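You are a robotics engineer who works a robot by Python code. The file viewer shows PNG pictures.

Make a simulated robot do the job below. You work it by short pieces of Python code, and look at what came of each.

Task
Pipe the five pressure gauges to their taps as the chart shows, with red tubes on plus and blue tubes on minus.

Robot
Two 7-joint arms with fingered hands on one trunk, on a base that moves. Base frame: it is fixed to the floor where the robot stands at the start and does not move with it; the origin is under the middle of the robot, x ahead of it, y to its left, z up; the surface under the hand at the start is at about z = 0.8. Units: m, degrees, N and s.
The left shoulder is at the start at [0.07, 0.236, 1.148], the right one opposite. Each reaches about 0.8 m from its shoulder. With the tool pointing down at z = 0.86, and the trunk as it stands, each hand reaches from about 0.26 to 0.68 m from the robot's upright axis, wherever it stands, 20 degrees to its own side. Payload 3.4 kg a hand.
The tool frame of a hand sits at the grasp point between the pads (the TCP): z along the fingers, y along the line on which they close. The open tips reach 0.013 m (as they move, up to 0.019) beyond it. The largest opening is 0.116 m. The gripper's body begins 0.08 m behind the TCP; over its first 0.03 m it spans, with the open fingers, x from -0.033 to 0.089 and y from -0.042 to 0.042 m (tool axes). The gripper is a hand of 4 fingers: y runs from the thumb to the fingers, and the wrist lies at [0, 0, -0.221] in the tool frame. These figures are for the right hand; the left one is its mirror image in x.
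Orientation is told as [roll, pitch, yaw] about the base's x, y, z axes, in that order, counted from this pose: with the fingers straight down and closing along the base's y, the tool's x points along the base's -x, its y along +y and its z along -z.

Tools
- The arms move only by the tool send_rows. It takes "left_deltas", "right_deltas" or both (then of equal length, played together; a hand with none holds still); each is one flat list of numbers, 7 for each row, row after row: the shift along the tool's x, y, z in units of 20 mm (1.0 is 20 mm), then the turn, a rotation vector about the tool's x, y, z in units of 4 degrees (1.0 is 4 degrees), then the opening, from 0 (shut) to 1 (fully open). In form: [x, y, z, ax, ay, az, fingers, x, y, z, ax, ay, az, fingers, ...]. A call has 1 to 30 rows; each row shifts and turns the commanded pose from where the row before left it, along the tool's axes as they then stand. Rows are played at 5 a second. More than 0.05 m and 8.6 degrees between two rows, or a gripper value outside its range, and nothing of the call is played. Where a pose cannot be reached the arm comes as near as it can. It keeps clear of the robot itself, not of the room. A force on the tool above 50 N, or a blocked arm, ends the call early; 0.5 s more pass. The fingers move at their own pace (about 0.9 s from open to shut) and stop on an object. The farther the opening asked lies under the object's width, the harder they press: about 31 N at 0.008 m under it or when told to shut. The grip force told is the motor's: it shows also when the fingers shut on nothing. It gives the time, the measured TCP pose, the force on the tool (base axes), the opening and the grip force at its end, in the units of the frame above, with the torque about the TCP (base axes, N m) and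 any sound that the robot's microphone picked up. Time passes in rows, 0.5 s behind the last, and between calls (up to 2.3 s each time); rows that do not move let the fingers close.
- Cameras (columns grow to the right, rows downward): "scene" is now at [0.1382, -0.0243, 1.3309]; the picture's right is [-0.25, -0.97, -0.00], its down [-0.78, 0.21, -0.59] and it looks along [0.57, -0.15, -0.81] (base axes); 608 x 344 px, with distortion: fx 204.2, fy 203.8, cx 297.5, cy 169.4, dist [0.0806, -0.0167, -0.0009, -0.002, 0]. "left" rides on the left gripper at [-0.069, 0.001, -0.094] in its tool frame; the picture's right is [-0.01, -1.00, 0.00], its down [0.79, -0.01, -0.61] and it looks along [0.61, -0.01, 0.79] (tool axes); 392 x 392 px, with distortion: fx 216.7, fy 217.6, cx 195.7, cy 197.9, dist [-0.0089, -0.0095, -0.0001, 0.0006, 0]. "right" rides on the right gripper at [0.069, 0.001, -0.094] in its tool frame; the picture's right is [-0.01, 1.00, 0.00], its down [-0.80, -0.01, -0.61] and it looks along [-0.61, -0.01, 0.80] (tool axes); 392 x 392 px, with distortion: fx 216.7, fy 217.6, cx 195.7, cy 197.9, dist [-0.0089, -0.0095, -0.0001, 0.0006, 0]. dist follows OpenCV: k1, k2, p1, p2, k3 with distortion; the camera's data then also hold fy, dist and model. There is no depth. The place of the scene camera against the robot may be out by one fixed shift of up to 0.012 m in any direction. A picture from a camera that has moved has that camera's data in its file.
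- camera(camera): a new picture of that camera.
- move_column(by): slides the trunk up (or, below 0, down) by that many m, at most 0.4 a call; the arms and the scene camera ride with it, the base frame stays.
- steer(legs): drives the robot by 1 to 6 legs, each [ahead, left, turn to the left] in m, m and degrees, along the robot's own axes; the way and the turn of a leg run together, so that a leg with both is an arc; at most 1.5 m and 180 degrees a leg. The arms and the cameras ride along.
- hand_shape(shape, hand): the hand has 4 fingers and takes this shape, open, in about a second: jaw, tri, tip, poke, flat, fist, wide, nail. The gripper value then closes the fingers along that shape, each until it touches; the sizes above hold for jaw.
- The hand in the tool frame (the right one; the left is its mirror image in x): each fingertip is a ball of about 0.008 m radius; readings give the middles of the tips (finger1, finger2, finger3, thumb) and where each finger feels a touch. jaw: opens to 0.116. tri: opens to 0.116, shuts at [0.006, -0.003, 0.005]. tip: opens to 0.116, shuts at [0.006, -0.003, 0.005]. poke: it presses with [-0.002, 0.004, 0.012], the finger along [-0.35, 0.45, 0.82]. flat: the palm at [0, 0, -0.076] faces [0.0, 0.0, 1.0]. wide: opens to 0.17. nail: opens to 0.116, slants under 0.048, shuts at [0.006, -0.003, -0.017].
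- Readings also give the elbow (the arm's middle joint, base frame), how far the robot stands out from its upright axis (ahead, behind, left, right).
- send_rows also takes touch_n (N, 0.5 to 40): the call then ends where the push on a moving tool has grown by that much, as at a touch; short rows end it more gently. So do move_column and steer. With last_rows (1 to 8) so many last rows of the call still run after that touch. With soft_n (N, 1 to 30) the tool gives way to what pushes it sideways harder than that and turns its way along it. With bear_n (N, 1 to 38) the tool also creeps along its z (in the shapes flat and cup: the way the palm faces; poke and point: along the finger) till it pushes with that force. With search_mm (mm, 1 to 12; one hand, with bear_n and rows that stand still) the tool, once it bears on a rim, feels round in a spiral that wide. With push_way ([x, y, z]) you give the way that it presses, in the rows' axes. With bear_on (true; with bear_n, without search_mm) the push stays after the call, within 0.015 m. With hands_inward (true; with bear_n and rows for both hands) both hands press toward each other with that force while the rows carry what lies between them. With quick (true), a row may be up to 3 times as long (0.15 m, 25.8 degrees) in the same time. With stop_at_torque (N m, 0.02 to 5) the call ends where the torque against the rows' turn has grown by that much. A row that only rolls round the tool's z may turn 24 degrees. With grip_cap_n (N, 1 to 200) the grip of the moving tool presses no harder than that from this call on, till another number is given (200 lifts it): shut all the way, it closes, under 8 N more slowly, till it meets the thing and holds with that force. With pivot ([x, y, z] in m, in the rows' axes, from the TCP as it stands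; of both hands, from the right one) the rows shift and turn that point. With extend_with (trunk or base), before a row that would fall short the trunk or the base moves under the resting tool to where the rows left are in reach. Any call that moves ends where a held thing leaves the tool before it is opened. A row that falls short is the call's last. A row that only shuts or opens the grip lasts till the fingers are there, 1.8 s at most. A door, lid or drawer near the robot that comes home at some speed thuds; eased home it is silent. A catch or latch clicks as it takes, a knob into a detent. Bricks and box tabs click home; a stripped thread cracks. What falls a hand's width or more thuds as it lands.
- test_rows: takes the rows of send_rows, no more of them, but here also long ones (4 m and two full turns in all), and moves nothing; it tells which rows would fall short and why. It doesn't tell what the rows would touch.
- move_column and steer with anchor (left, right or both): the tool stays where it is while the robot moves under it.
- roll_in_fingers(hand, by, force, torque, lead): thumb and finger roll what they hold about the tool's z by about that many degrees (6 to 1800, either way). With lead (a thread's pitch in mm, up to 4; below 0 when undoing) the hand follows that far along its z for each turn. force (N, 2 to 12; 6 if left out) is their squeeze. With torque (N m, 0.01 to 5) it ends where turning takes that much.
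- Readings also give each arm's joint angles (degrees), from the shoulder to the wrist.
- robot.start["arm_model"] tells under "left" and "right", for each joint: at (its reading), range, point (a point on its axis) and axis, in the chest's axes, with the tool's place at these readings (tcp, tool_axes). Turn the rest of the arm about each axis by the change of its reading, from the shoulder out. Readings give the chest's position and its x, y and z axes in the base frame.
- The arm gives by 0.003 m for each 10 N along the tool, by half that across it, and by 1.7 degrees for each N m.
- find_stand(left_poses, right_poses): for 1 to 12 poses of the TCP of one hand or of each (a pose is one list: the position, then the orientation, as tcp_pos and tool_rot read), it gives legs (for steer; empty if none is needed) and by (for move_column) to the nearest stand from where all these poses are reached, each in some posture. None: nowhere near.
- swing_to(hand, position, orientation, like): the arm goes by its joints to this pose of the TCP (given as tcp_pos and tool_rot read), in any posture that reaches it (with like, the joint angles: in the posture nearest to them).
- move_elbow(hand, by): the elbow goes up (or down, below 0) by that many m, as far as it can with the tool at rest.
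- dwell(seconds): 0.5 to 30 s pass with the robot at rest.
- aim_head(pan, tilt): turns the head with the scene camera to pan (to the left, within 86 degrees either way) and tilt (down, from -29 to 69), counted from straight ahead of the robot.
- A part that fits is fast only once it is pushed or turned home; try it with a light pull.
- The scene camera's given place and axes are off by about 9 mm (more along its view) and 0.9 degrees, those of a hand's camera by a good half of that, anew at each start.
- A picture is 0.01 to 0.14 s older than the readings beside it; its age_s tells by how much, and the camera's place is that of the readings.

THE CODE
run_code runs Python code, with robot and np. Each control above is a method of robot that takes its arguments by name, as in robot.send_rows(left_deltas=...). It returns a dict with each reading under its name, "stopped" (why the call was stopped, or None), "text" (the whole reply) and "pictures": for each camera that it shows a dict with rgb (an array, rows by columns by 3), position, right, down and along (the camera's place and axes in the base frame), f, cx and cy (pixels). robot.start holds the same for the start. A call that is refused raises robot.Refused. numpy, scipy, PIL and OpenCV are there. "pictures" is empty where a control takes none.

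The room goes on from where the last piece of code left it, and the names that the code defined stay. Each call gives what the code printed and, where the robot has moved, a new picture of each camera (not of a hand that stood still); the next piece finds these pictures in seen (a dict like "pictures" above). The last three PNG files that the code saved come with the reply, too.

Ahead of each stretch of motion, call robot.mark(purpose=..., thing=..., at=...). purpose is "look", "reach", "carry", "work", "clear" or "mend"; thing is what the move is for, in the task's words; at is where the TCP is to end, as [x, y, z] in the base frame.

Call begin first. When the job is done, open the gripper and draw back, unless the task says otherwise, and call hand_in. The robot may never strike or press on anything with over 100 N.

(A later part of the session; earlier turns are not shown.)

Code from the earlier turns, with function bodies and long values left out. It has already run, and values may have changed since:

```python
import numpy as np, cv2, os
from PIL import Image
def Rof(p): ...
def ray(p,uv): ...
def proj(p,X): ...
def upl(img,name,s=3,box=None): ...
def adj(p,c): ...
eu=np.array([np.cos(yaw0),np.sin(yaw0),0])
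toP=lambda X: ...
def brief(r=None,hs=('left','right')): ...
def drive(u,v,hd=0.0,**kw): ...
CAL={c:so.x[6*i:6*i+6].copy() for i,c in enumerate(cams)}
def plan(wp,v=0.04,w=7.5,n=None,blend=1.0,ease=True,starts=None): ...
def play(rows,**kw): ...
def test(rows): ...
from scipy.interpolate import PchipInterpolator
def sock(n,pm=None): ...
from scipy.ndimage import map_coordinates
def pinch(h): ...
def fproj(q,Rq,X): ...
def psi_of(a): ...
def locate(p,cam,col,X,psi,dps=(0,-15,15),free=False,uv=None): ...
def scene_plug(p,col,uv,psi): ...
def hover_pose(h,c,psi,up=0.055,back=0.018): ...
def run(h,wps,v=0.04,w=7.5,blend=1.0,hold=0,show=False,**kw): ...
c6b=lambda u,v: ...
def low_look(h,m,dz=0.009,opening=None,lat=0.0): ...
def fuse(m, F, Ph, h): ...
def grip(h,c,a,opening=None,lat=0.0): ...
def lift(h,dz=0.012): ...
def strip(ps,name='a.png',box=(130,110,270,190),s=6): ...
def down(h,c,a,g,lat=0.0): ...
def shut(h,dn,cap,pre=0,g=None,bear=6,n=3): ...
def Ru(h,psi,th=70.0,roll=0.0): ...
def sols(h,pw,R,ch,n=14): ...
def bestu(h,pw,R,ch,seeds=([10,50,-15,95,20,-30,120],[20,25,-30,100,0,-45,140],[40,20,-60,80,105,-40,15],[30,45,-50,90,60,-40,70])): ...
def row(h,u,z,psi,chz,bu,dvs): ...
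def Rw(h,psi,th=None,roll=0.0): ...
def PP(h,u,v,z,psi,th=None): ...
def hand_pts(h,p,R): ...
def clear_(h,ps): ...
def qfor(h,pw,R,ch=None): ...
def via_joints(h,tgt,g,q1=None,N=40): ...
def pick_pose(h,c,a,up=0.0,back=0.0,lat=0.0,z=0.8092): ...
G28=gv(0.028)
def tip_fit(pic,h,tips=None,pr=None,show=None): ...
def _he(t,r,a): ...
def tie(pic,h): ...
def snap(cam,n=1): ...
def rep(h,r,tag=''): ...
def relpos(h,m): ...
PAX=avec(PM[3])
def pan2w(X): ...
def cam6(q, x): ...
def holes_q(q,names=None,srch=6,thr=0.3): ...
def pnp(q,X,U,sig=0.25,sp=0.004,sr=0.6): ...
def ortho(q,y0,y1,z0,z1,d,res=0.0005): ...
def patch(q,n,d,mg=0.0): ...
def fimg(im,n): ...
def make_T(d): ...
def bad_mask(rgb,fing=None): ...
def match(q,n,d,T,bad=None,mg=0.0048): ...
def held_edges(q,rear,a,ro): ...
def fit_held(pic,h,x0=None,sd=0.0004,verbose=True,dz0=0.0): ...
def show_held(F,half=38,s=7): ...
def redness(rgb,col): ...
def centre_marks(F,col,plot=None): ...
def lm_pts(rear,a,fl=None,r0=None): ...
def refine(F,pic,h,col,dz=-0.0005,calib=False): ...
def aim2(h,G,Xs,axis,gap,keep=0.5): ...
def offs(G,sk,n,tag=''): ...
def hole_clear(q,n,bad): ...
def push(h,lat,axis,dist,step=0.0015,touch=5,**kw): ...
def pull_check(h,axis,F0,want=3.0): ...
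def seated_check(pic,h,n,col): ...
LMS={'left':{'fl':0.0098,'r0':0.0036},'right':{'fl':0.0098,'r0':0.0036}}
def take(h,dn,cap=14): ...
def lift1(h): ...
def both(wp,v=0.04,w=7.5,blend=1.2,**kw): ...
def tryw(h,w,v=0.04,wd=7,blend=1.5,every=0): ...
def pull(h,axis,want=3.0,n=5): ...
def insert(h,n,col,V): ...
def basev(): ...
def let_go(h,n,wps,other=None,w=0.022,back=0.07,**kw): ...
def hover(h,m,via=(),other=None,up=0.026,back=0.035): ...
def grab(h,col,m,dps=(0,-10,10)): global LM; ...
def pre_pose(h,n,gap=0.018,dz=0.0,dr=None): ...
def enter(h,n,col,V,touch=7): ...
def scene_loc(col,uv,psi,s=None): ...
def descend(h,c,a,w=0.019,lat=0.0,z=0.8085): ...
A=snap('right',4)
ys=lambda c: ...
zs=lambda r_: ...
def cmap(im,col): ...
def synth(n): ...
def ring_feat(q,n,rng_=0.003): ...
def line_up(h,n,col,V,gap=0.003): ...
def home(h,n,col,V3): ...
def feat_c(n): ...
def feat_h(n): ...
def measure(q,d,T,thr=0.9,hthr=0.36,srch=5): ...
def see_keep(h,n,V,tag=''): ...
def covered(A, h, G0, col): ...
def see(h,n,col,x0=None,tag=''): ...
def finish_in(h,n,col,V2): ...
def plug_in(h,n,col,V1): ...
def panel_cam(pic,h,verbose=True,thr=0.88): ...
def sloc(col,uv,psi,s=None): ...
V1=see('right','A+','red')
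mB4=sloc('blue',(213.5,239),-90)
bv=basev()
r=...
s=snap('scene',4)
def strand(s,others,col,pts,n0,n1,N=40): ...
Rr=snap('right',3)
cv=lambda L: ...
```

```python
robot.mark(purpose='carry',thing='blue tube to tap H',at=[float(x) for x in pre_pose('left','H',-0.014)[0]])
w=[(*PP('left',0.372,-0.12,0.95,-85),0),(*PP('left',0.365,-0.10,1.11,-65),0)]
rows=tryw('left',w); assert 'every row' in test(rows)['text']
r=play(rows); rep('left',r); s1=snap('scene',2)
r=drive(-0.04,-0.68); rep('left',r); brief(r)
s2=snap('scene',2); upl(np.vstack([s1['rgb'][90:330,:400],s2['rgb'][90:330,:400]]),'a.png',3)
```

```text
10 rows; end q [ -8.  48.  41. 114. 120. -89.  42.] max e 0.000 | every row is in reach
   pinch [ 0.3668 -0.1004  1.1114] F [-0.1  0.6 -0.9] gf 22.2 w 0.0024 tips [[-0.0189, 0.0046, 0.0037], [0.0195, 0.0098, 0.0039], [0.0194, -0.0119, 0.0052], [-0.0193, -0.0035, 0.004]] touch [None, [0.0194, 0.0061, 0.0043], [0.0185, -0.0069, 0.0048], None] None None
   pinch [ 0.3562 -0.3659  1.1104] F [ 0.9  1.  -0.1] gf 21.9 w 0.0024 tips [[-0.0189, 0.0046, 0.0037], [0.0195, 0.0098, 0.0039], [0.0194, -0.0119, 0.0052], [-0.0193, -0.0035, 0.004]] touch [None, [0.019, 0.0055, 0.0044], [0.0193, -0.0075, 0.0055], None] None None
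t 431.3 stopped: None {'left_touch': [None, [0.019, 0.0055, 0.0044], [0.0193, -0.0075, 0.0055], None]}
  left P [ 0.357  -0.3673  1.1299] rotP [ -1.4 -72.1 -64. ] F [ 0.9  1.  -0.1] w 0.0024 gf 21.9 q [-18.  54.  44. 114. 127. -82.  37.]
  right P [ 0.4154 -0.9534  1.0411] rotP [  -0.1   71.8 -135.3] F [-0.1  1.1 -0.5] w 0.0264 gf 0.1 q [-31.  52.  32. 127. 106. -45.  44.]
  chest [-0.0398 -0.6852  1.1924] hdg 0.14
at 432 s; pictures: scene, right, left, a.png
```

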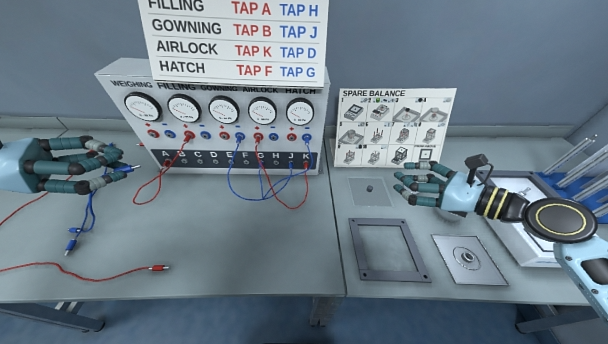

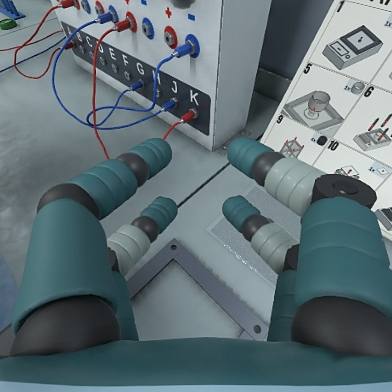

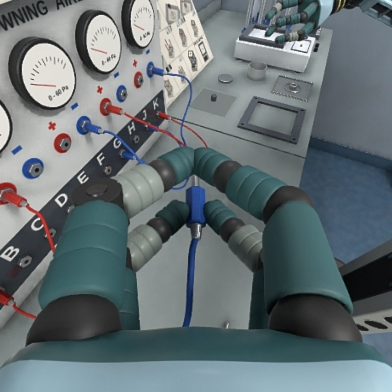

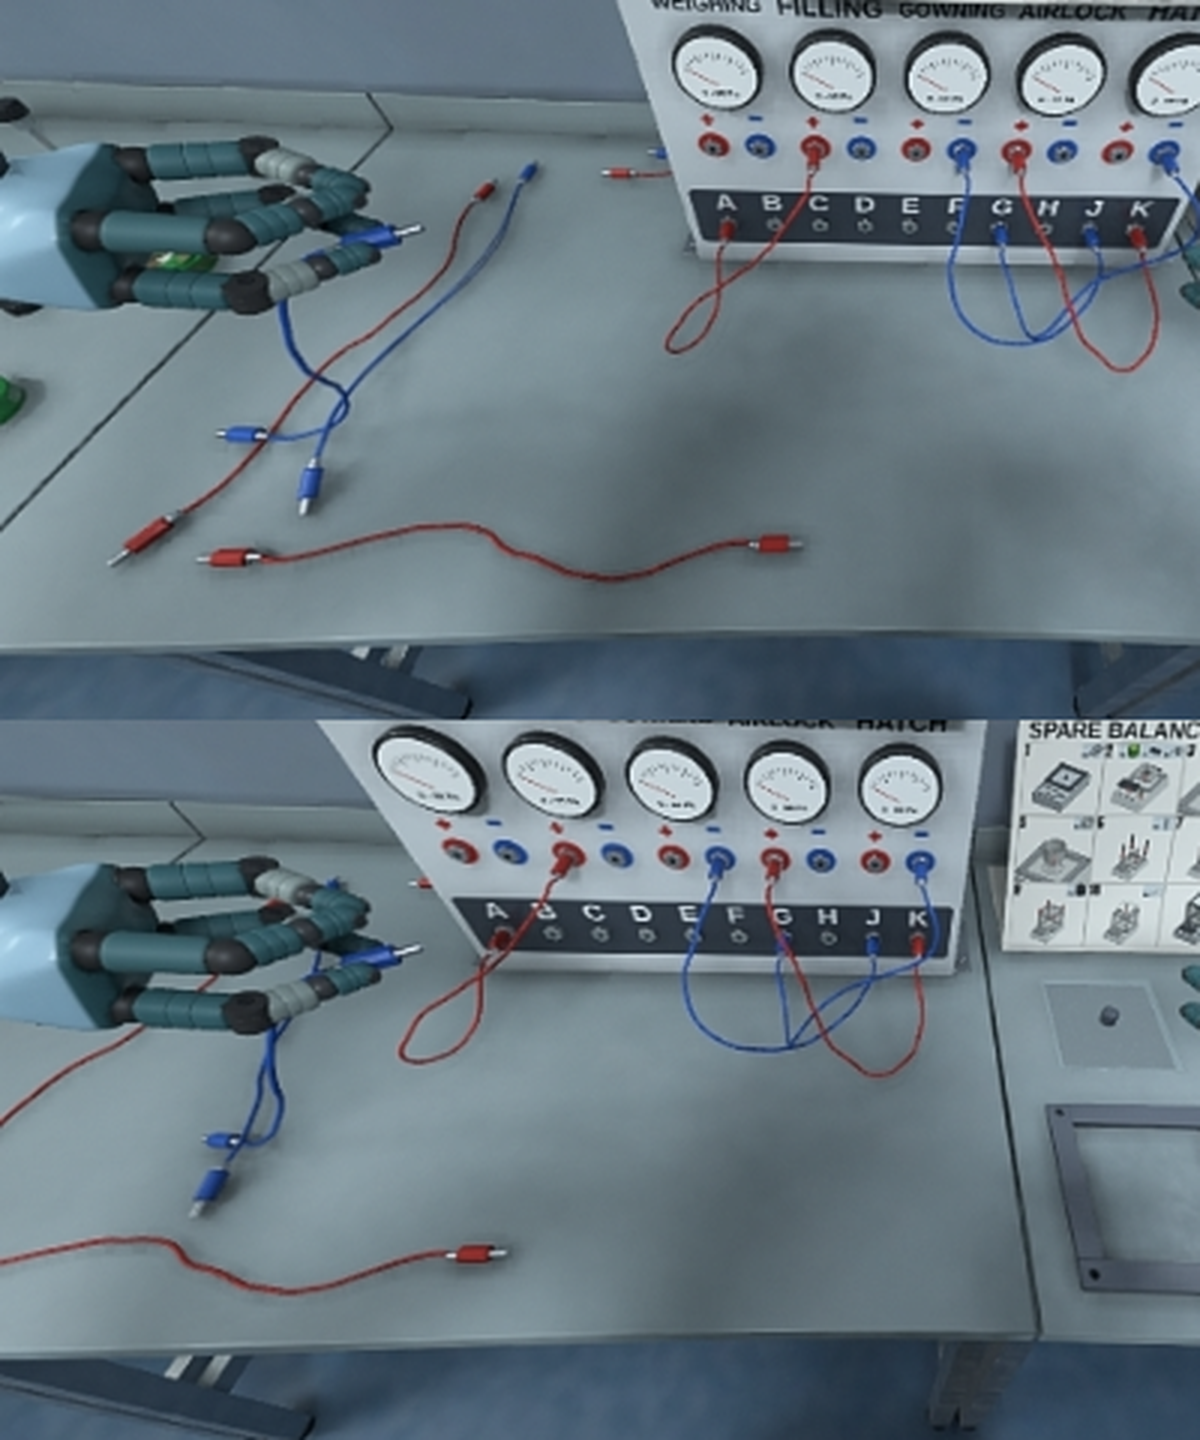

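```python
robot.mark(purpose='mend',thing='blue tube, its trailing plug hooked on another tube',at=[float(x) for x in PP('left',0.38,-0.31,1.265,-55)[0]])
w=[(*PP('left',0.38,-0.31,1.265,-55),0)]
rows=tryw('left',w,v=0.025); assert 'every row' in test(rows)['text']
r=play(rows); rep('left',r); brief(r,['left'])
s2=snap('scene',2); upl(s2['rgb'][60:330,:400],'a.png',4)
```

```text
9 rows; end q [ 18.  68.  35.  99. 124. -89.  58.] max e 0.000 | every row is in reach
   pinch [ 0.38   -0.3078  1.2633] F [ 0.1 -0.2  0. ] gf 21.8 w 0.0024 tips [[-0.0189, 0.0046, 0.0037], [0.0195, 0.0098, 0.0039], [0.0194, -0.0119, 0.0052], [-0.0193, -0.0035, 0.004]] touch [None, [0.0193, 0.0062, 0.004], [0.0187, -0.0071, 0.0051], None] None None
t 434.8 stopped: None {'left_touch': [None, [0.0193, 0.0062, 0.004], [0.0187, -0.0071, 0.0051], None], "left joints allow a turn about the tool's z of": [240.0, -120.0]}
  left P [ 0.3809 -0.3091  1.2828] rotP [  0.2 -72.  -55.2] F [ 0.1 -0.2  0. ] w 0.0024 gf 21.8 q [ -6.  75.  50.  99. 133. -82.  53.]
  chest [-0.0407 -0.6824  1.1926] hdg 0.14
at 436 s; pictures: scene, left, a.png
```

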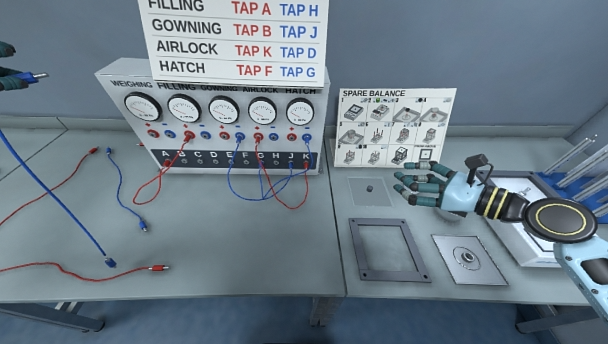

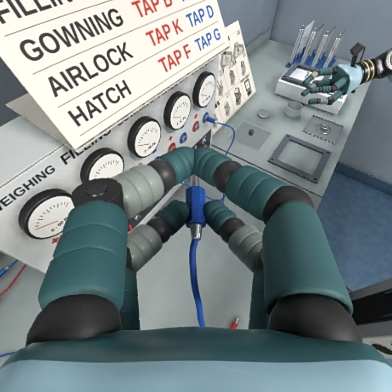

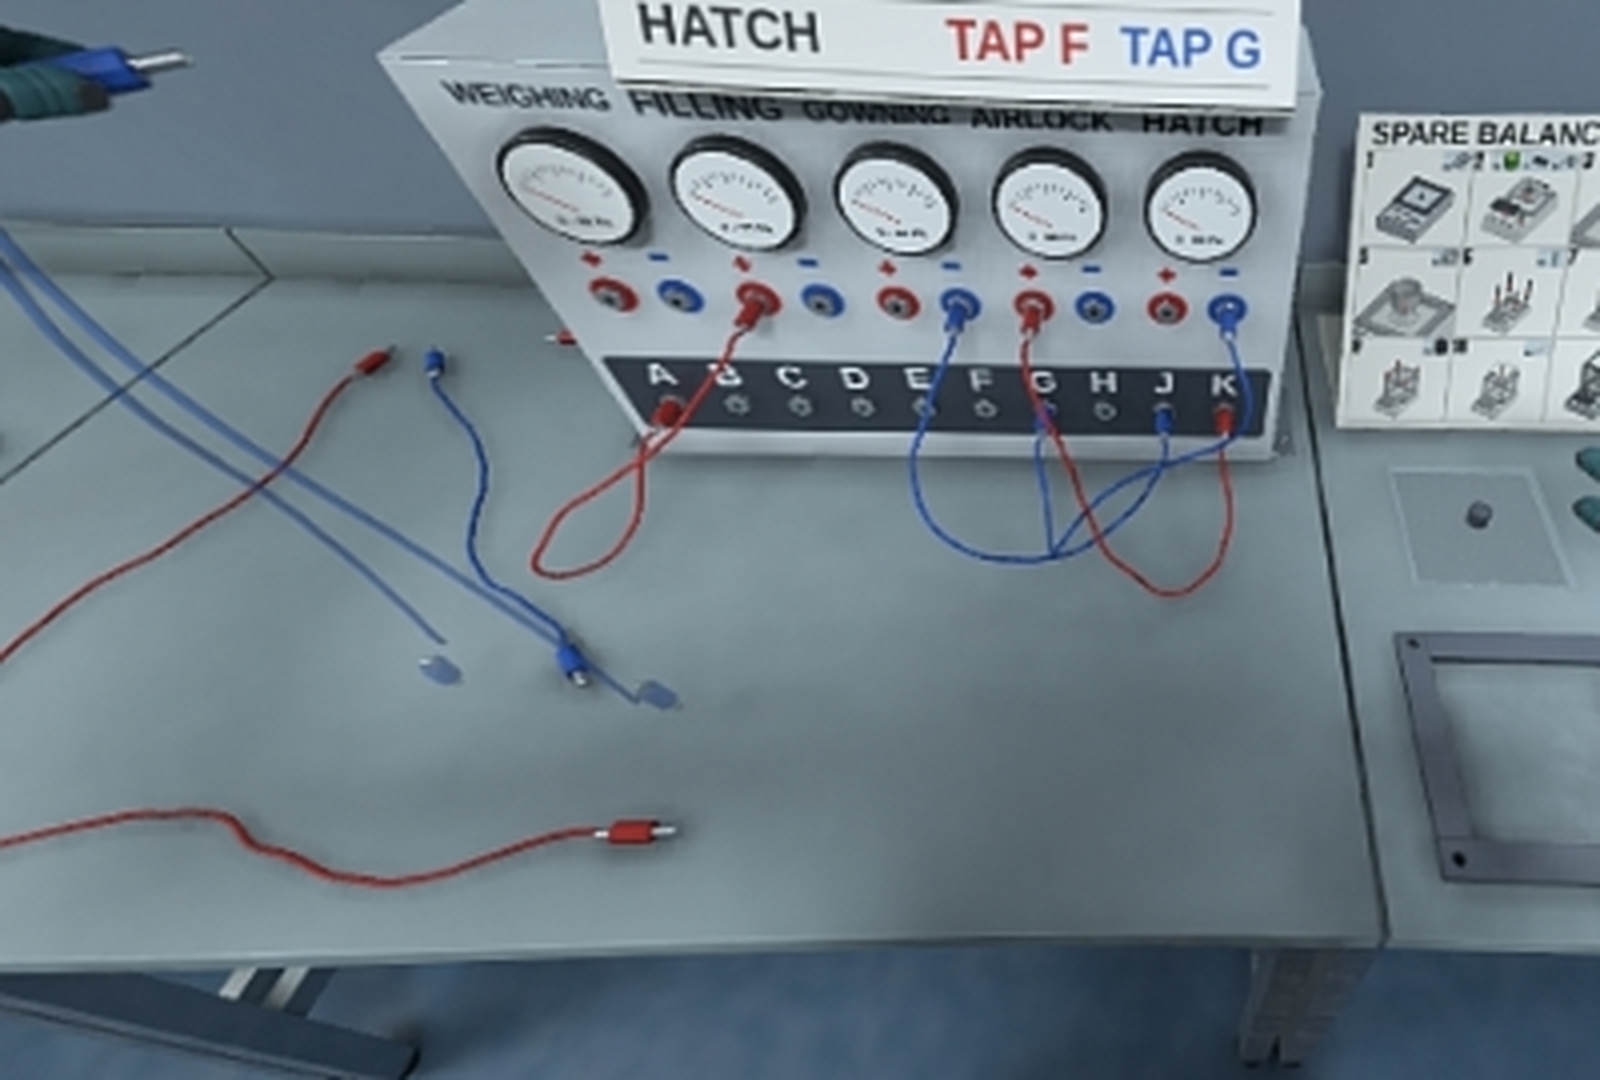

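```python
robot.mark(purpose='carry',thing='blue tube to tap H',at=[float(x) for x in pre_pose('left','H',-0.014)[0]])
w=[(*PP('left',*x),0) for x in((0.395,-0.42,1.19,-55),(0.385,-0.60,1.08,-52),(0.40,-0.73,1.03,-45),(0.50,-0.65,1.035,-15),(0.555,-0.622,0.99,0))]
rows=tryw('left',w,v=0.035); assert 'every row' in test(rows)['text']
r=play(rows); rep('left',r); brief(r,['left'])
s2=snap('scene',2); upl(s2['rgb'][90:330,50:400],'a.png',4); A=snap('left',2); upl(A['rgb'],'b.png',2)
```

```text
23 rows; end q [ 15.  -2. -31. 109. -31. -61. 123.] max e 0.012 | left hand would fall short: row 11, 12, 14, 15, 16, 17, 18, 19, 20, 21, 22, 23 (row 11: joint 4 at its end (1 is at the shoulder); short by 0.023 m an
Traceback (most recent call last):
  File "code172", line 4, in <module>
    rows=tryw('left',w,v=0.035); assert 'every row' in test(rows)['text']
                                        ^^^^^^^^^^^^^^^^^^^^^^^^^^^^^^^^^
AssertionError
at 438 s; pictures: scene
```

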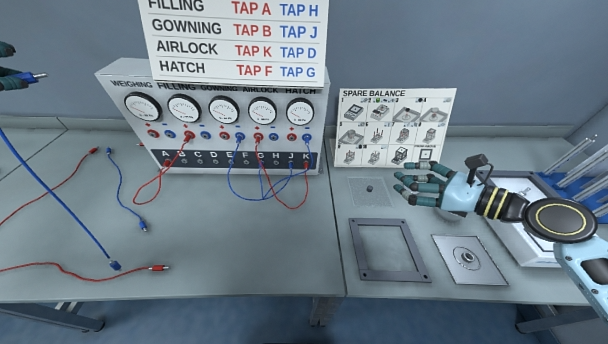

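```python
tail=((0.50,-0.66,1.035,-22),(0.555,-0.622,0.99,0))
cands=[((0.39,-0.42,1.17,-68),(0.385,-0.60,1.05,-72),(0.40,-0.73,1.02,-62)),
       ((0.41,-0.42,1.17,-60),(0.41,-0.60,1.04,-62),(0.42,-0.73,1.01,-52)),
       ((0.39,-0.42,1.15,-68),(0.385,-0.58,1.0,-68),(0.40,-0.72,0.98,-58))]
for c in cands: tryw('left',[(*PP('left',*x),0) for x in c+tail],v=0.035)
```

```text
25 rows; end q [ 15.  -3. -31. 109. -31. -61. 123.] max e 0.000 | every row is in reach
24 rows; end q [ 15.  -3. -31. 109. -31. -61. 123.] max e 0.000 | every row is in reach
25 rows; end q [ 15.  -3. -31. 109. -31. -61. 123.] max e 0.000 | every row is in reach
at 444 s; pictures: scene
```

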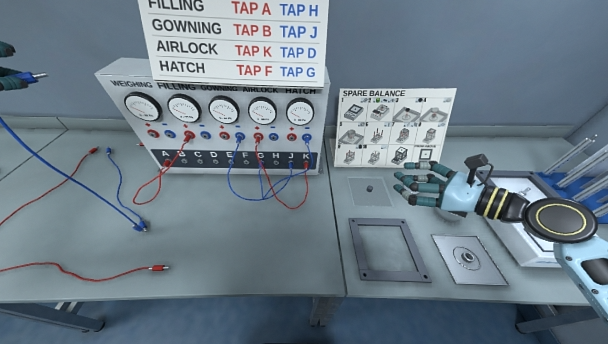

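```python
rows,ps=plan({'left':[(*PP('left',*x),0) for x in cands[0]+tail]},v=0.035,w=7,blend=1.5)
r=play(rows); rep('left',r); brief(r,['left'])
s2=snap('scene',2); upl(s2['rgb'][90:330,50:400],'a.png',4); A=snap('left',2); upl(A['rgb'],'b.png',2)
LM=LMS['left']; G=refine(fit_held(A,'left'),A,'left','blue')
```

```text
pinch [ 0.5538 -0.6238  0.9917] F [ 0.7  1.2 -0.2] gf 22.1 w 0.0024 tips [[-0.0189, 0.0046, 0.0037], [0.0195, 0.0098, 0.0039], [0.0194, -0.0119, 0.0052], [-0.0193, -0.0035, 0.004]] touch [None, [0.0184, 0.0058, 0.0037], [0.0197, -0.0073, 0.0043], None] None None
t 453.2 stopped: None {'left_touch': [None, [0.0184, 0.0058, 0.0037], [0.0197, -0.0073, 0.0043], None], "left joints allow a turn about the tool's z of": [360.0, -50.0]}
  left P [ 0.5554 -0.6238  1.0112] rotP [  0.1 -71.9  -0.1] F [ 0.7  1.2 -0.2] w 0.0024 gf 22.1 q [ 25.  11. -42. 110. -25. -69. 137.]
  chest [-0.0393 -0.686   1.193 ] hdg 0.14
  held: dr 0.0080 lat -0.0001 dz 0.0000 yaw 0.7 el -0.5 roll 2.2 tipT [0.0095 0.0003 0.0343] res [-0.06, 0.03, 0.13, 0.07, -0.08, -0.33, -0.12, 0.73]
  refined: dr 0.0082 el 4.2 tipT [0.0077 0.0002 0.0334] res [-0.03  0.17 -0.03]
at 453 s; pictures: scene, left, a.png, b.png
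```

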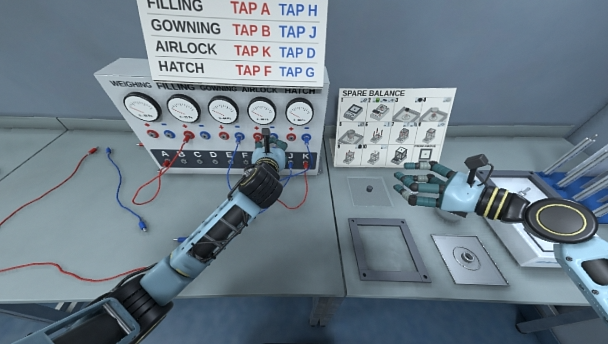

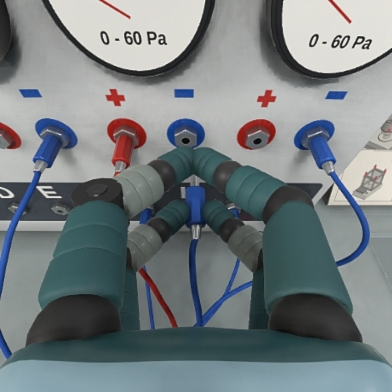

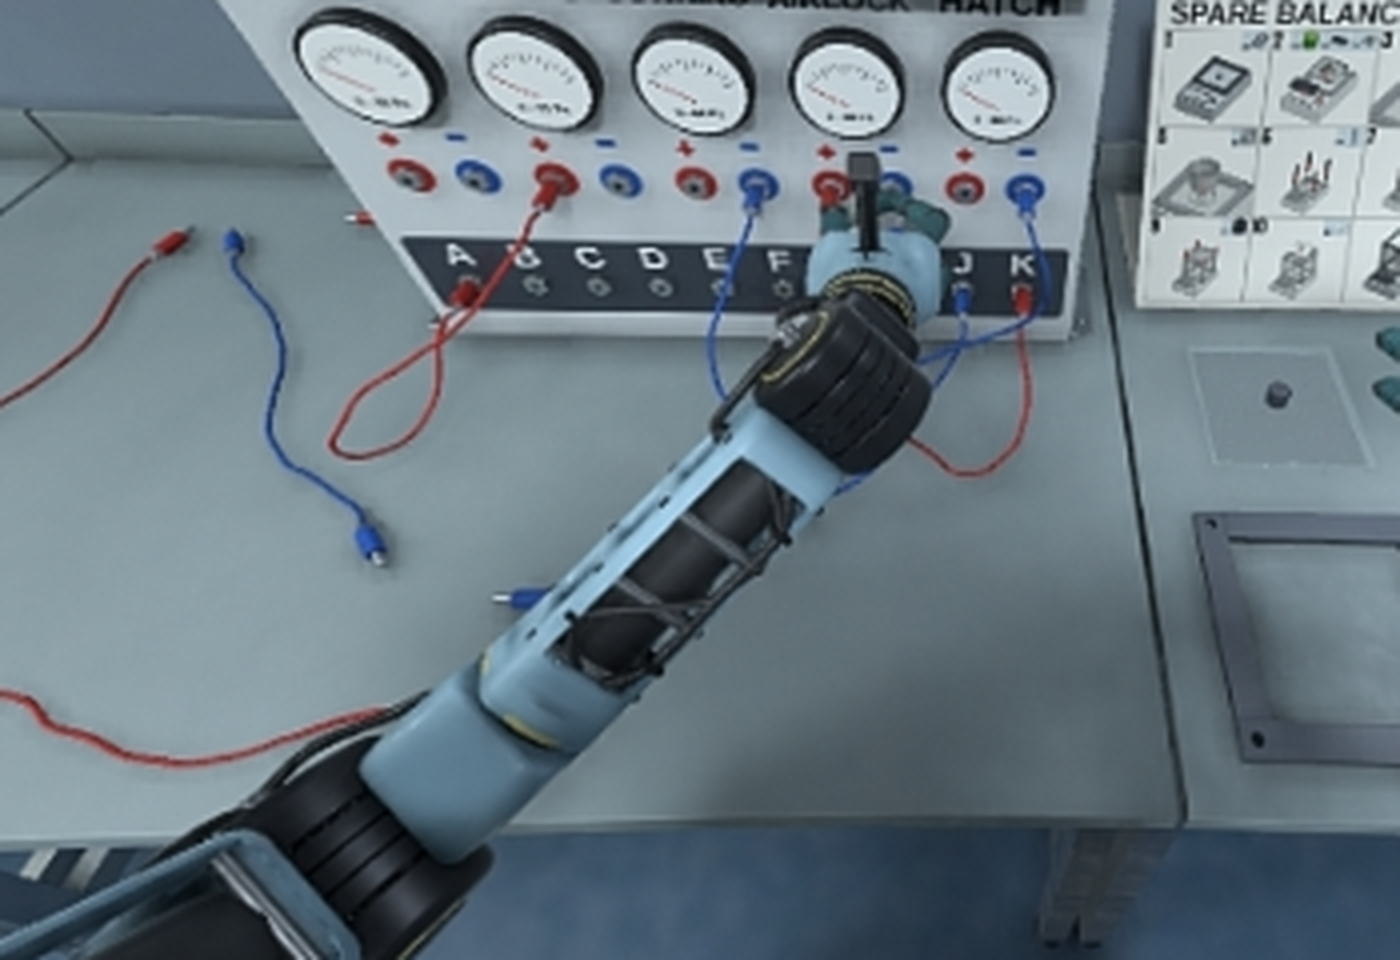

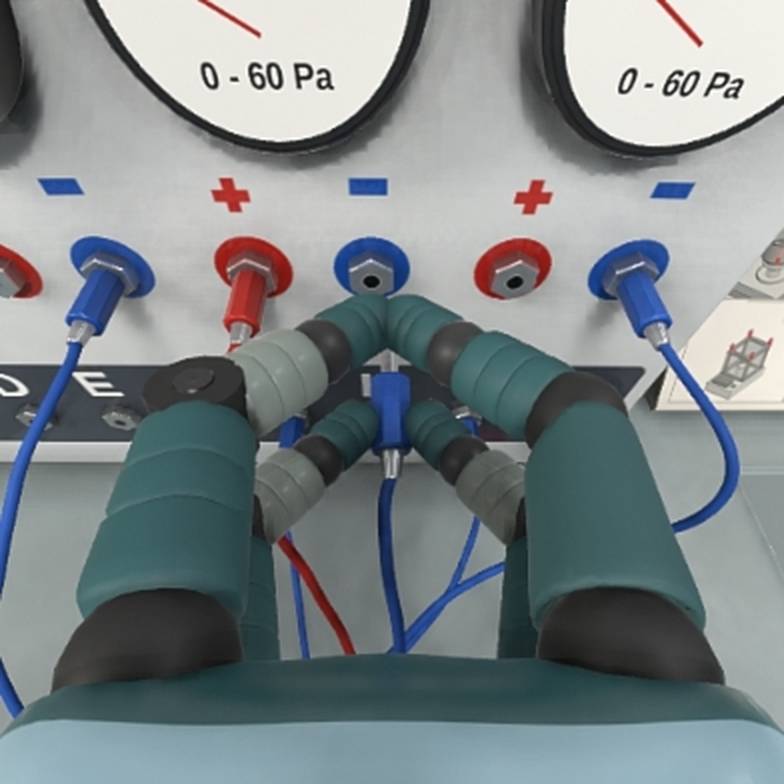

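```python
tp,Rn=pre_pose('left','H',0.018,-0.002,G['dr'])
w=[(*PP('left',0.562,-0.637,0.945,0),0),(*PP('left',0.568,-0.626,0.895,0),0),(tp,Rn,0)]
rows,ps=plan({'left':w},v=0.02,w=7,blend=1.0); assert 'every row' in test(rows)['text']
r=play(rows,touch_n=5); rep('left',r); brief(r,['left'])
V1=see('left','H','blue'); upl(V1['A']['rgb'],'b.png',2)
```

```text
pinch [ 0.576  -0.6199  0.8745] F [-0.  -0.8 -0.2] gf 21.5 w 0.0024 tips [[-0.0189, 0.0046, 0.0037], [0.0195, 0.0098, 0.0039], [0.0194, -0.0119, 0.0052], [-0.0193, -0.0035, 0.004]] touch [None, [0.0193, 0.006, 0.0038], [0.0191, -0.0069, 0.0047], None] None None
t 458.8 stopped: None {'left_touch': [None, [0.0193, 0.006, 0.0038], [0.0191, -0.0069, 0.0047], None], "left joints allow a turn about the tool's z of": [360.0, -40.0]}
  left P [ 0.5776 -0.6198  0.894 ] rotP [ -0.2 -71.8   0.1] F [-0.  -0.8 -0.2] w 0.0024 gf 21.5 q [ 21.  12. -45.  92. -36. -51. 153.]
  chest [-0.0393 -0.686   1.1933] hdg 0.14
  refined: dr 0.0082 el 3.8 tipT [0.0078 0.0003 0.0334] res [-0.03  0.14 -0.02]
  panel fit [-1.3 -0.3 -0.1] [-0.03 -0.16 -0.1 ] tF tG tH tJ tK hF | off: {}
   tip from mouth: depth -17.7 left -0.6 up 1.2 mm; yaw 0.4 el 3.8
at 459 s; pictures: scene, left, b.png
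```

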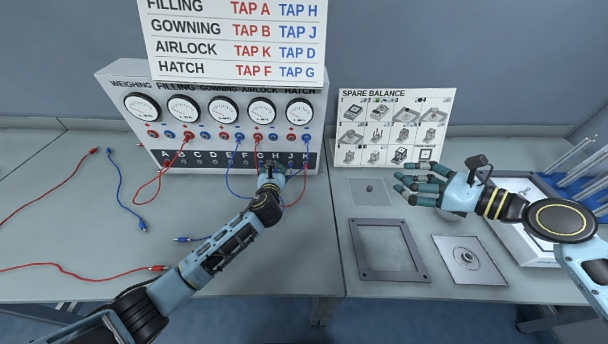

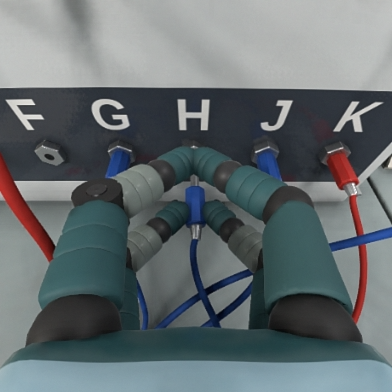

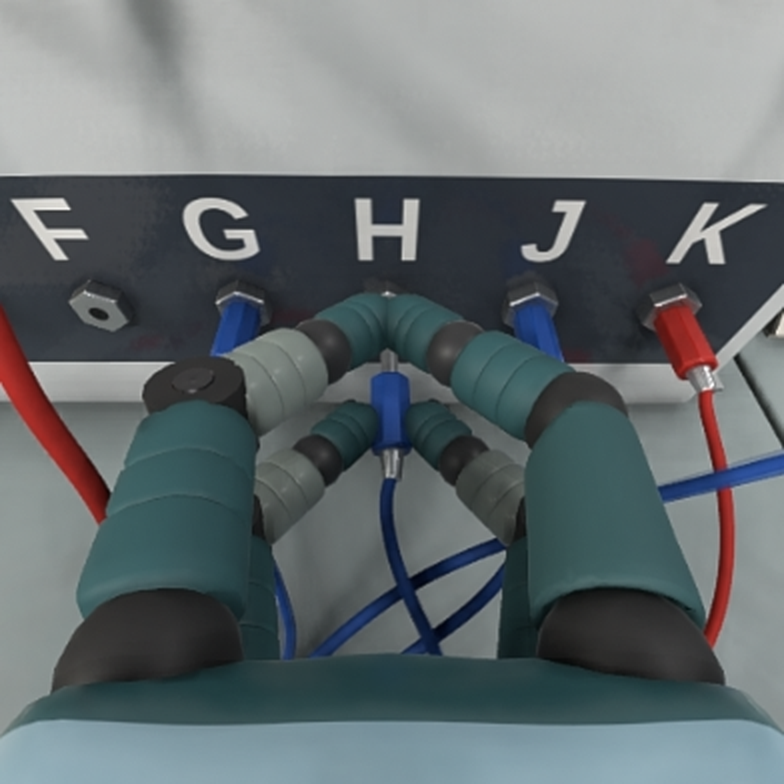

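```python
ok,Vs=plug_in('left','H','blue',V1)
```

```text
refined: dr 0.0082 el 2.2 tipT [0.0079 0.0003 0.0334] res [-0.02  0.06 -0.  ]
  panel fit [-1.2 -0.7  1.3] [-0.13 -0.06 -0.11] tF tG tH tJ tK hF | off: {}
  lined tip from mouth: depth -3.2 left 0.4 up 0.4 mm; yaw 0.2 el 2.2
  push: moved [ 6.9 -0.7 -0.9] F [-4.2  0.3  0. ] gf 22.1 None None
  refined: dr 0.0085 el 2.9 tipT [0.0076 0.0009 0.033 ] res [-0.02 -0.01  0.03]
  panel fit [-1.1 -0.7  1.4] [-0.1  -0.02 -0.12] tF tG tJ tK hF | off: {}
  entered tip from mouth: depth 3.4 left 0.2 up -0.1 mm; yaw 1.2 el 2.9
  push: moved [12.   0.   3.6] F [-17.6   1.    0.6] gf 21.0 None snap
  refined: dr 0.0082 el 10.8 tipT [0.0035 0.0018 0.0311] res [-0.13 -0.09  0.23]
  panel fit [-1.3 -0.3  0.2] [-0.16  0.18 -0.2 ] tG tJ tK hF | off: {}
  pushed tip from mouth: depth 14.3 left 1.4 up 6.4 mm; yaw 3.9 el 10.8
  pull: moved [-4.   0.1 -1. ] F [ 8.  -0.1  0.4] None None
  refined: dr 0.0077 el 3.3 tipT [0.0073 0.0014 0.0337] res [-0.03  0.16 -0.03]
  panel fit [ 0.3 -0.6  0.6] [-0.14  0.09 -0.17] tG tJ tK hF | off: {}
  pulled tip from mouth: depth 13.4 left 0.9 up 1.9 mm; yaw 2.9 el 3.3
  SEATED
at 468 s; pictures: scene, left, a.png
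```

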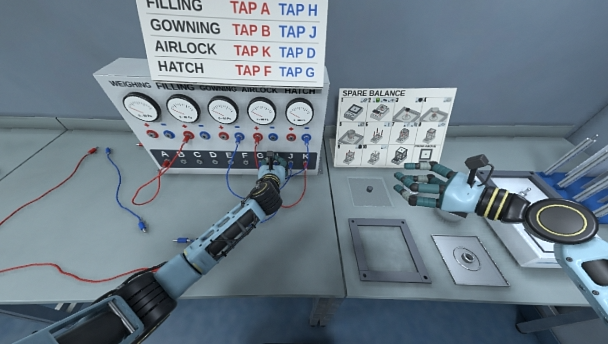

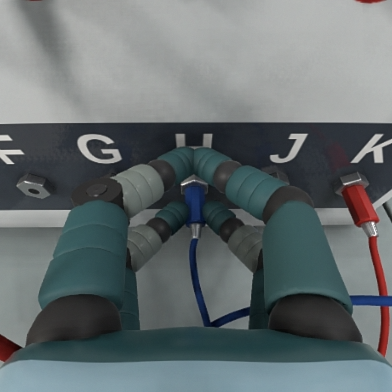

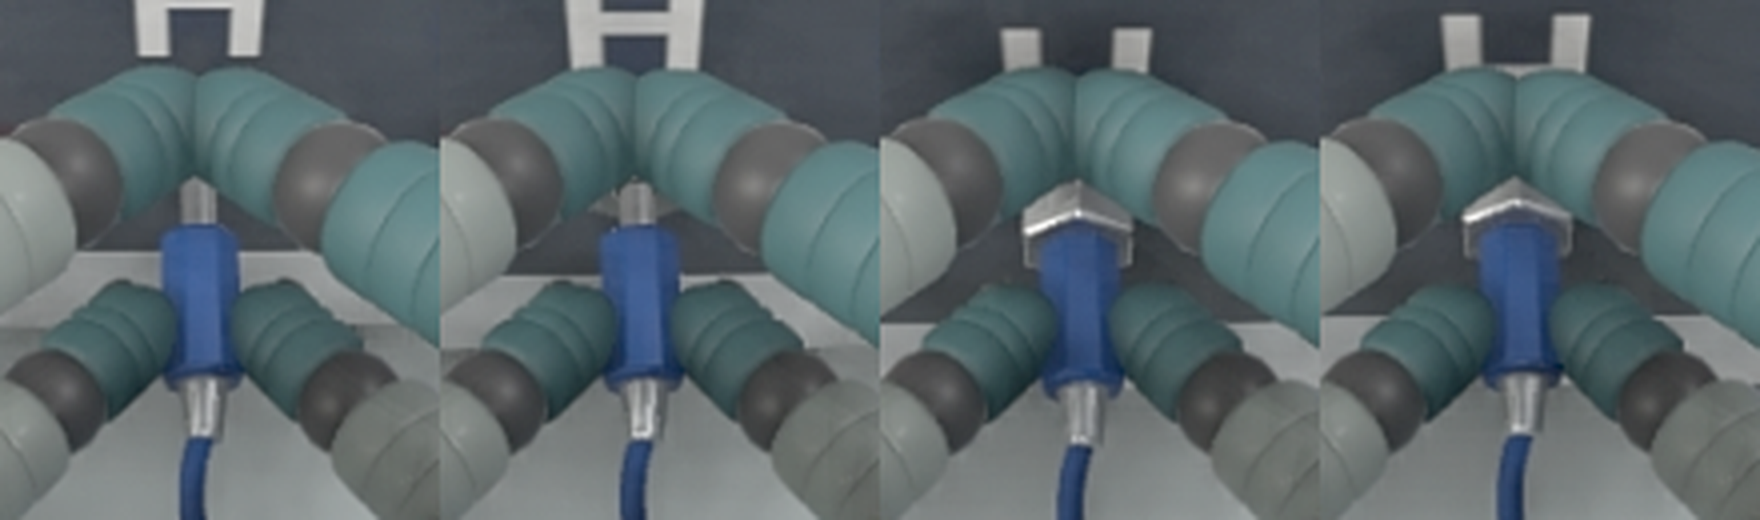

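```python
import inspect
s=snap('scene',3); upl(s['rgb'],'a.png',3)
pl=snap('left',2); pr=snap('right',2); Image.fromarray(np.hstack([pl['rgb'],pr['rgb']])).resize((1568,784),Image.LANCZOS).save('b.png')
```

```text
at 468 s; pictures: a.png, b.png
```

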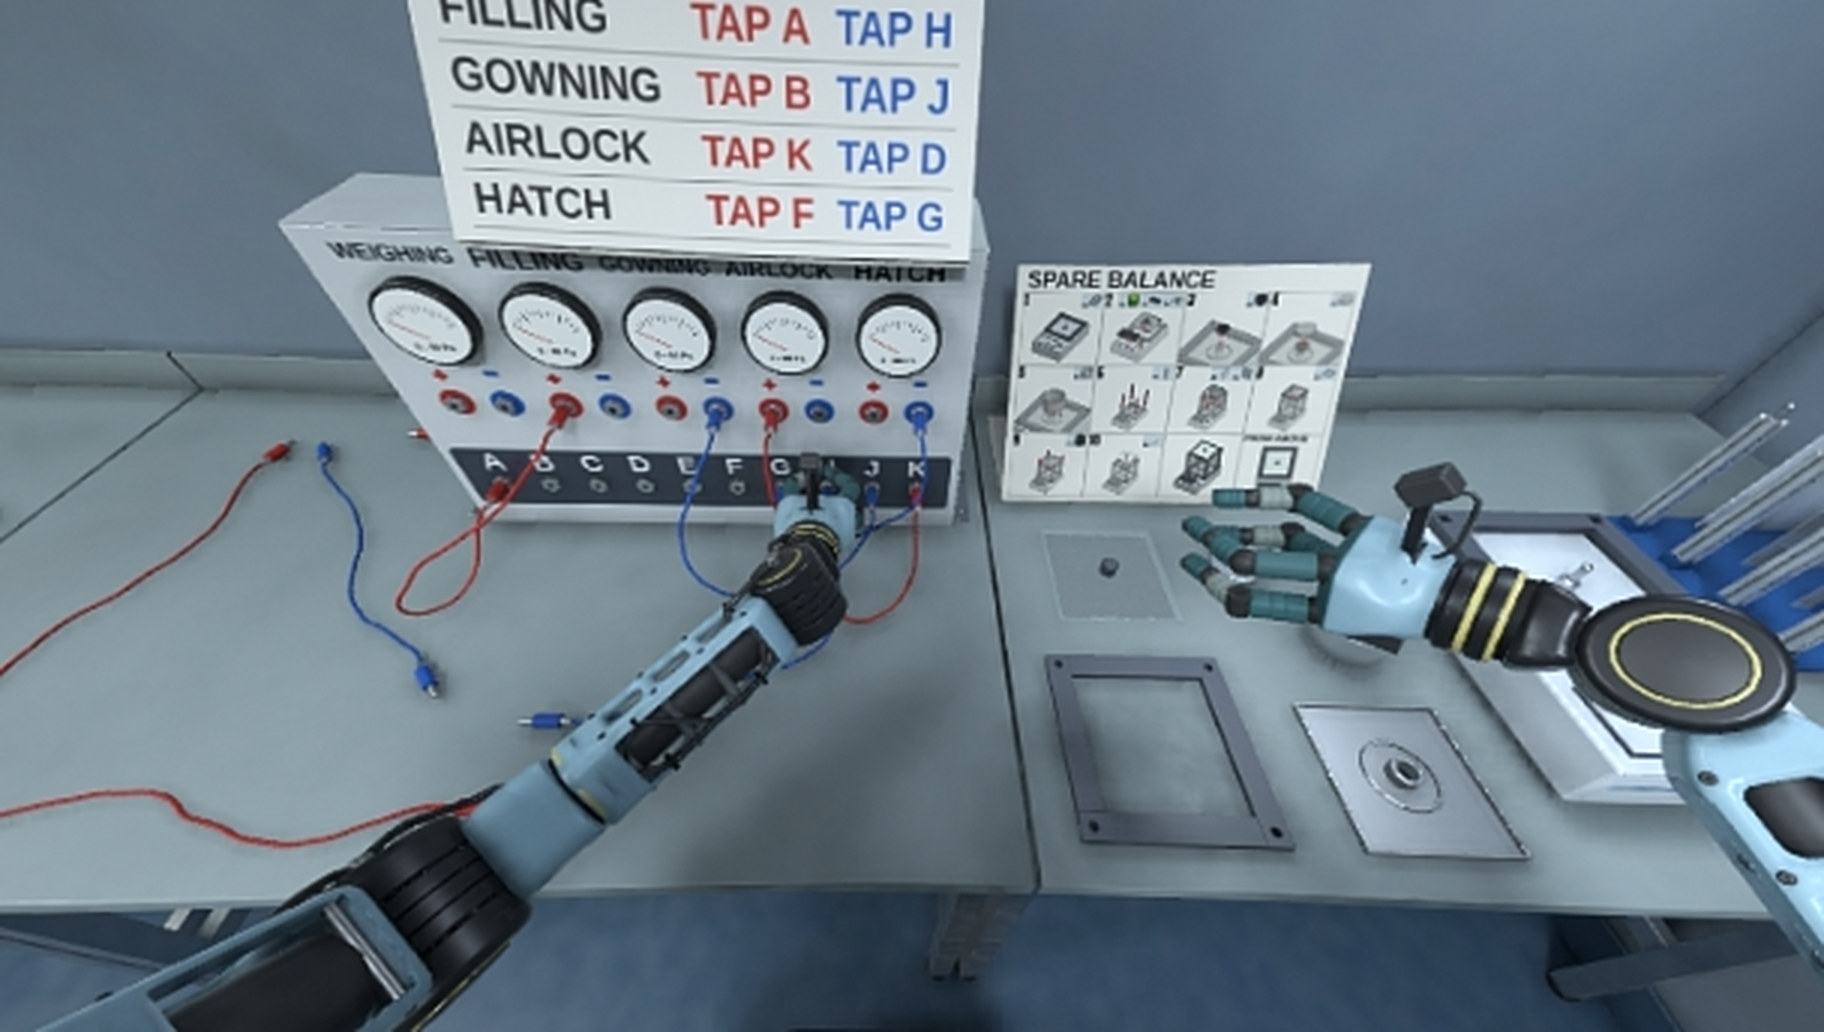

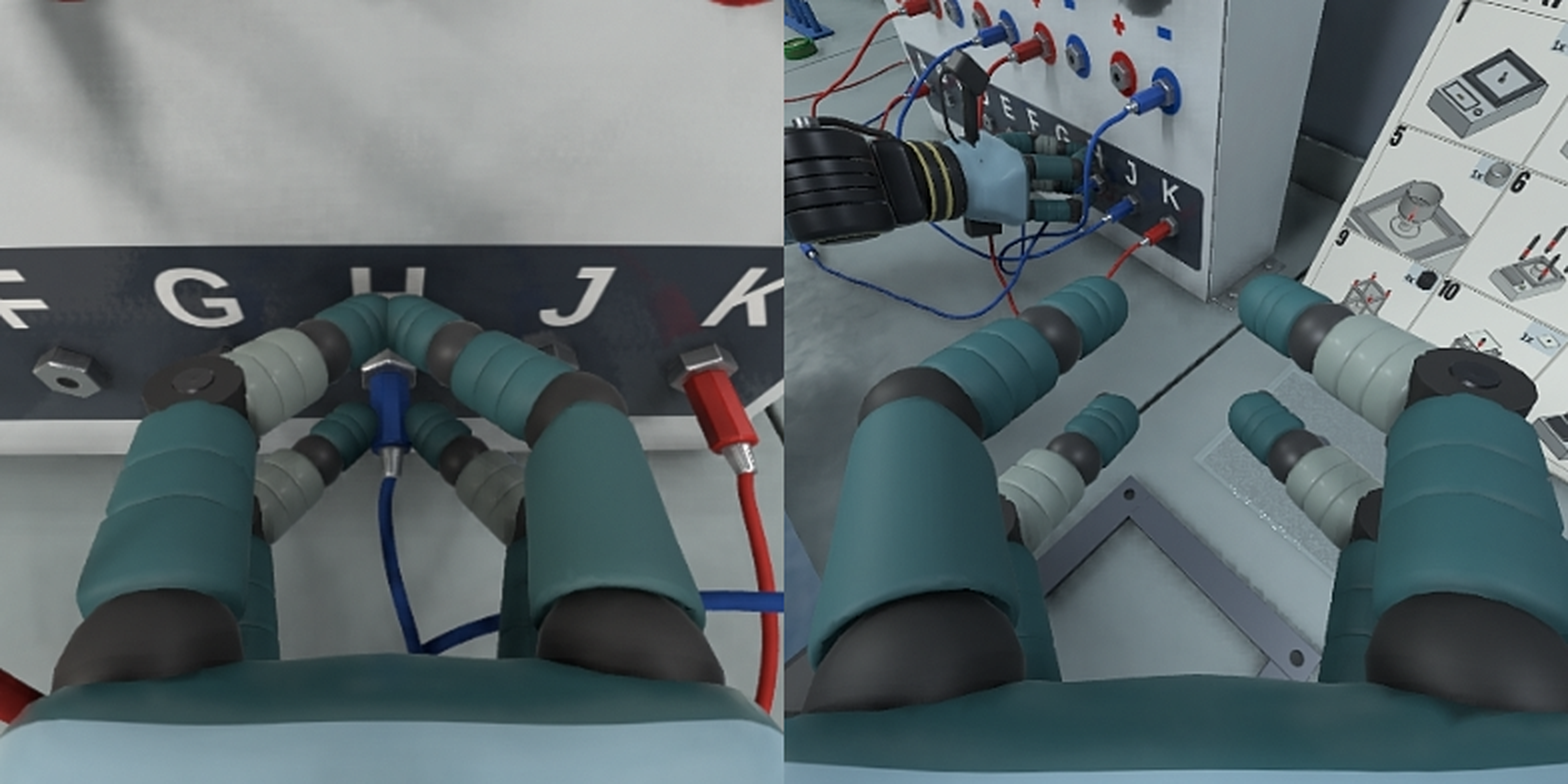

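```python
vH=toP(sock('H'))[1]; print(vH, toP(pinch('left')))
r=let_go('left','H',[(*PP('left',0.485,vH+0.02,0.945,0),G28),(*PP('left',0.485,-0.47,1.04,0),G28)],back=0.075)
brief(r)
s=snap('scene',3); upl(s['rgb'],'a.png',3)
```

```text
-0.6195671078181654 [ 0.6056 -0.6186  0.8752]
t 472.2 stopped: None {"left joints allow a turn about the tool's z of": [350.0, -80.0]}
  left P [ 0.4925 -0.4749  1.0511] rotP [  1.  -72.1   0.2] F [ 18.3 -17.2 -14. ] w 0.0344 gf 0.1 q [  8.  40. -21. 139.  -5. -70. 136.]
  right P [ 0.4178 -0.9555  1.0392] rotP [  -0.7   71.8 -136.1] F [0.2 0.3 0.3] w 0.0264 gf 0.1 q [-32.  52.  33. 128. 106. -45.  45.]
  chest [-0.033  -0.6885  1.1914] hdg 0.09
at 474 s; pictures: scene, left, a.png
```

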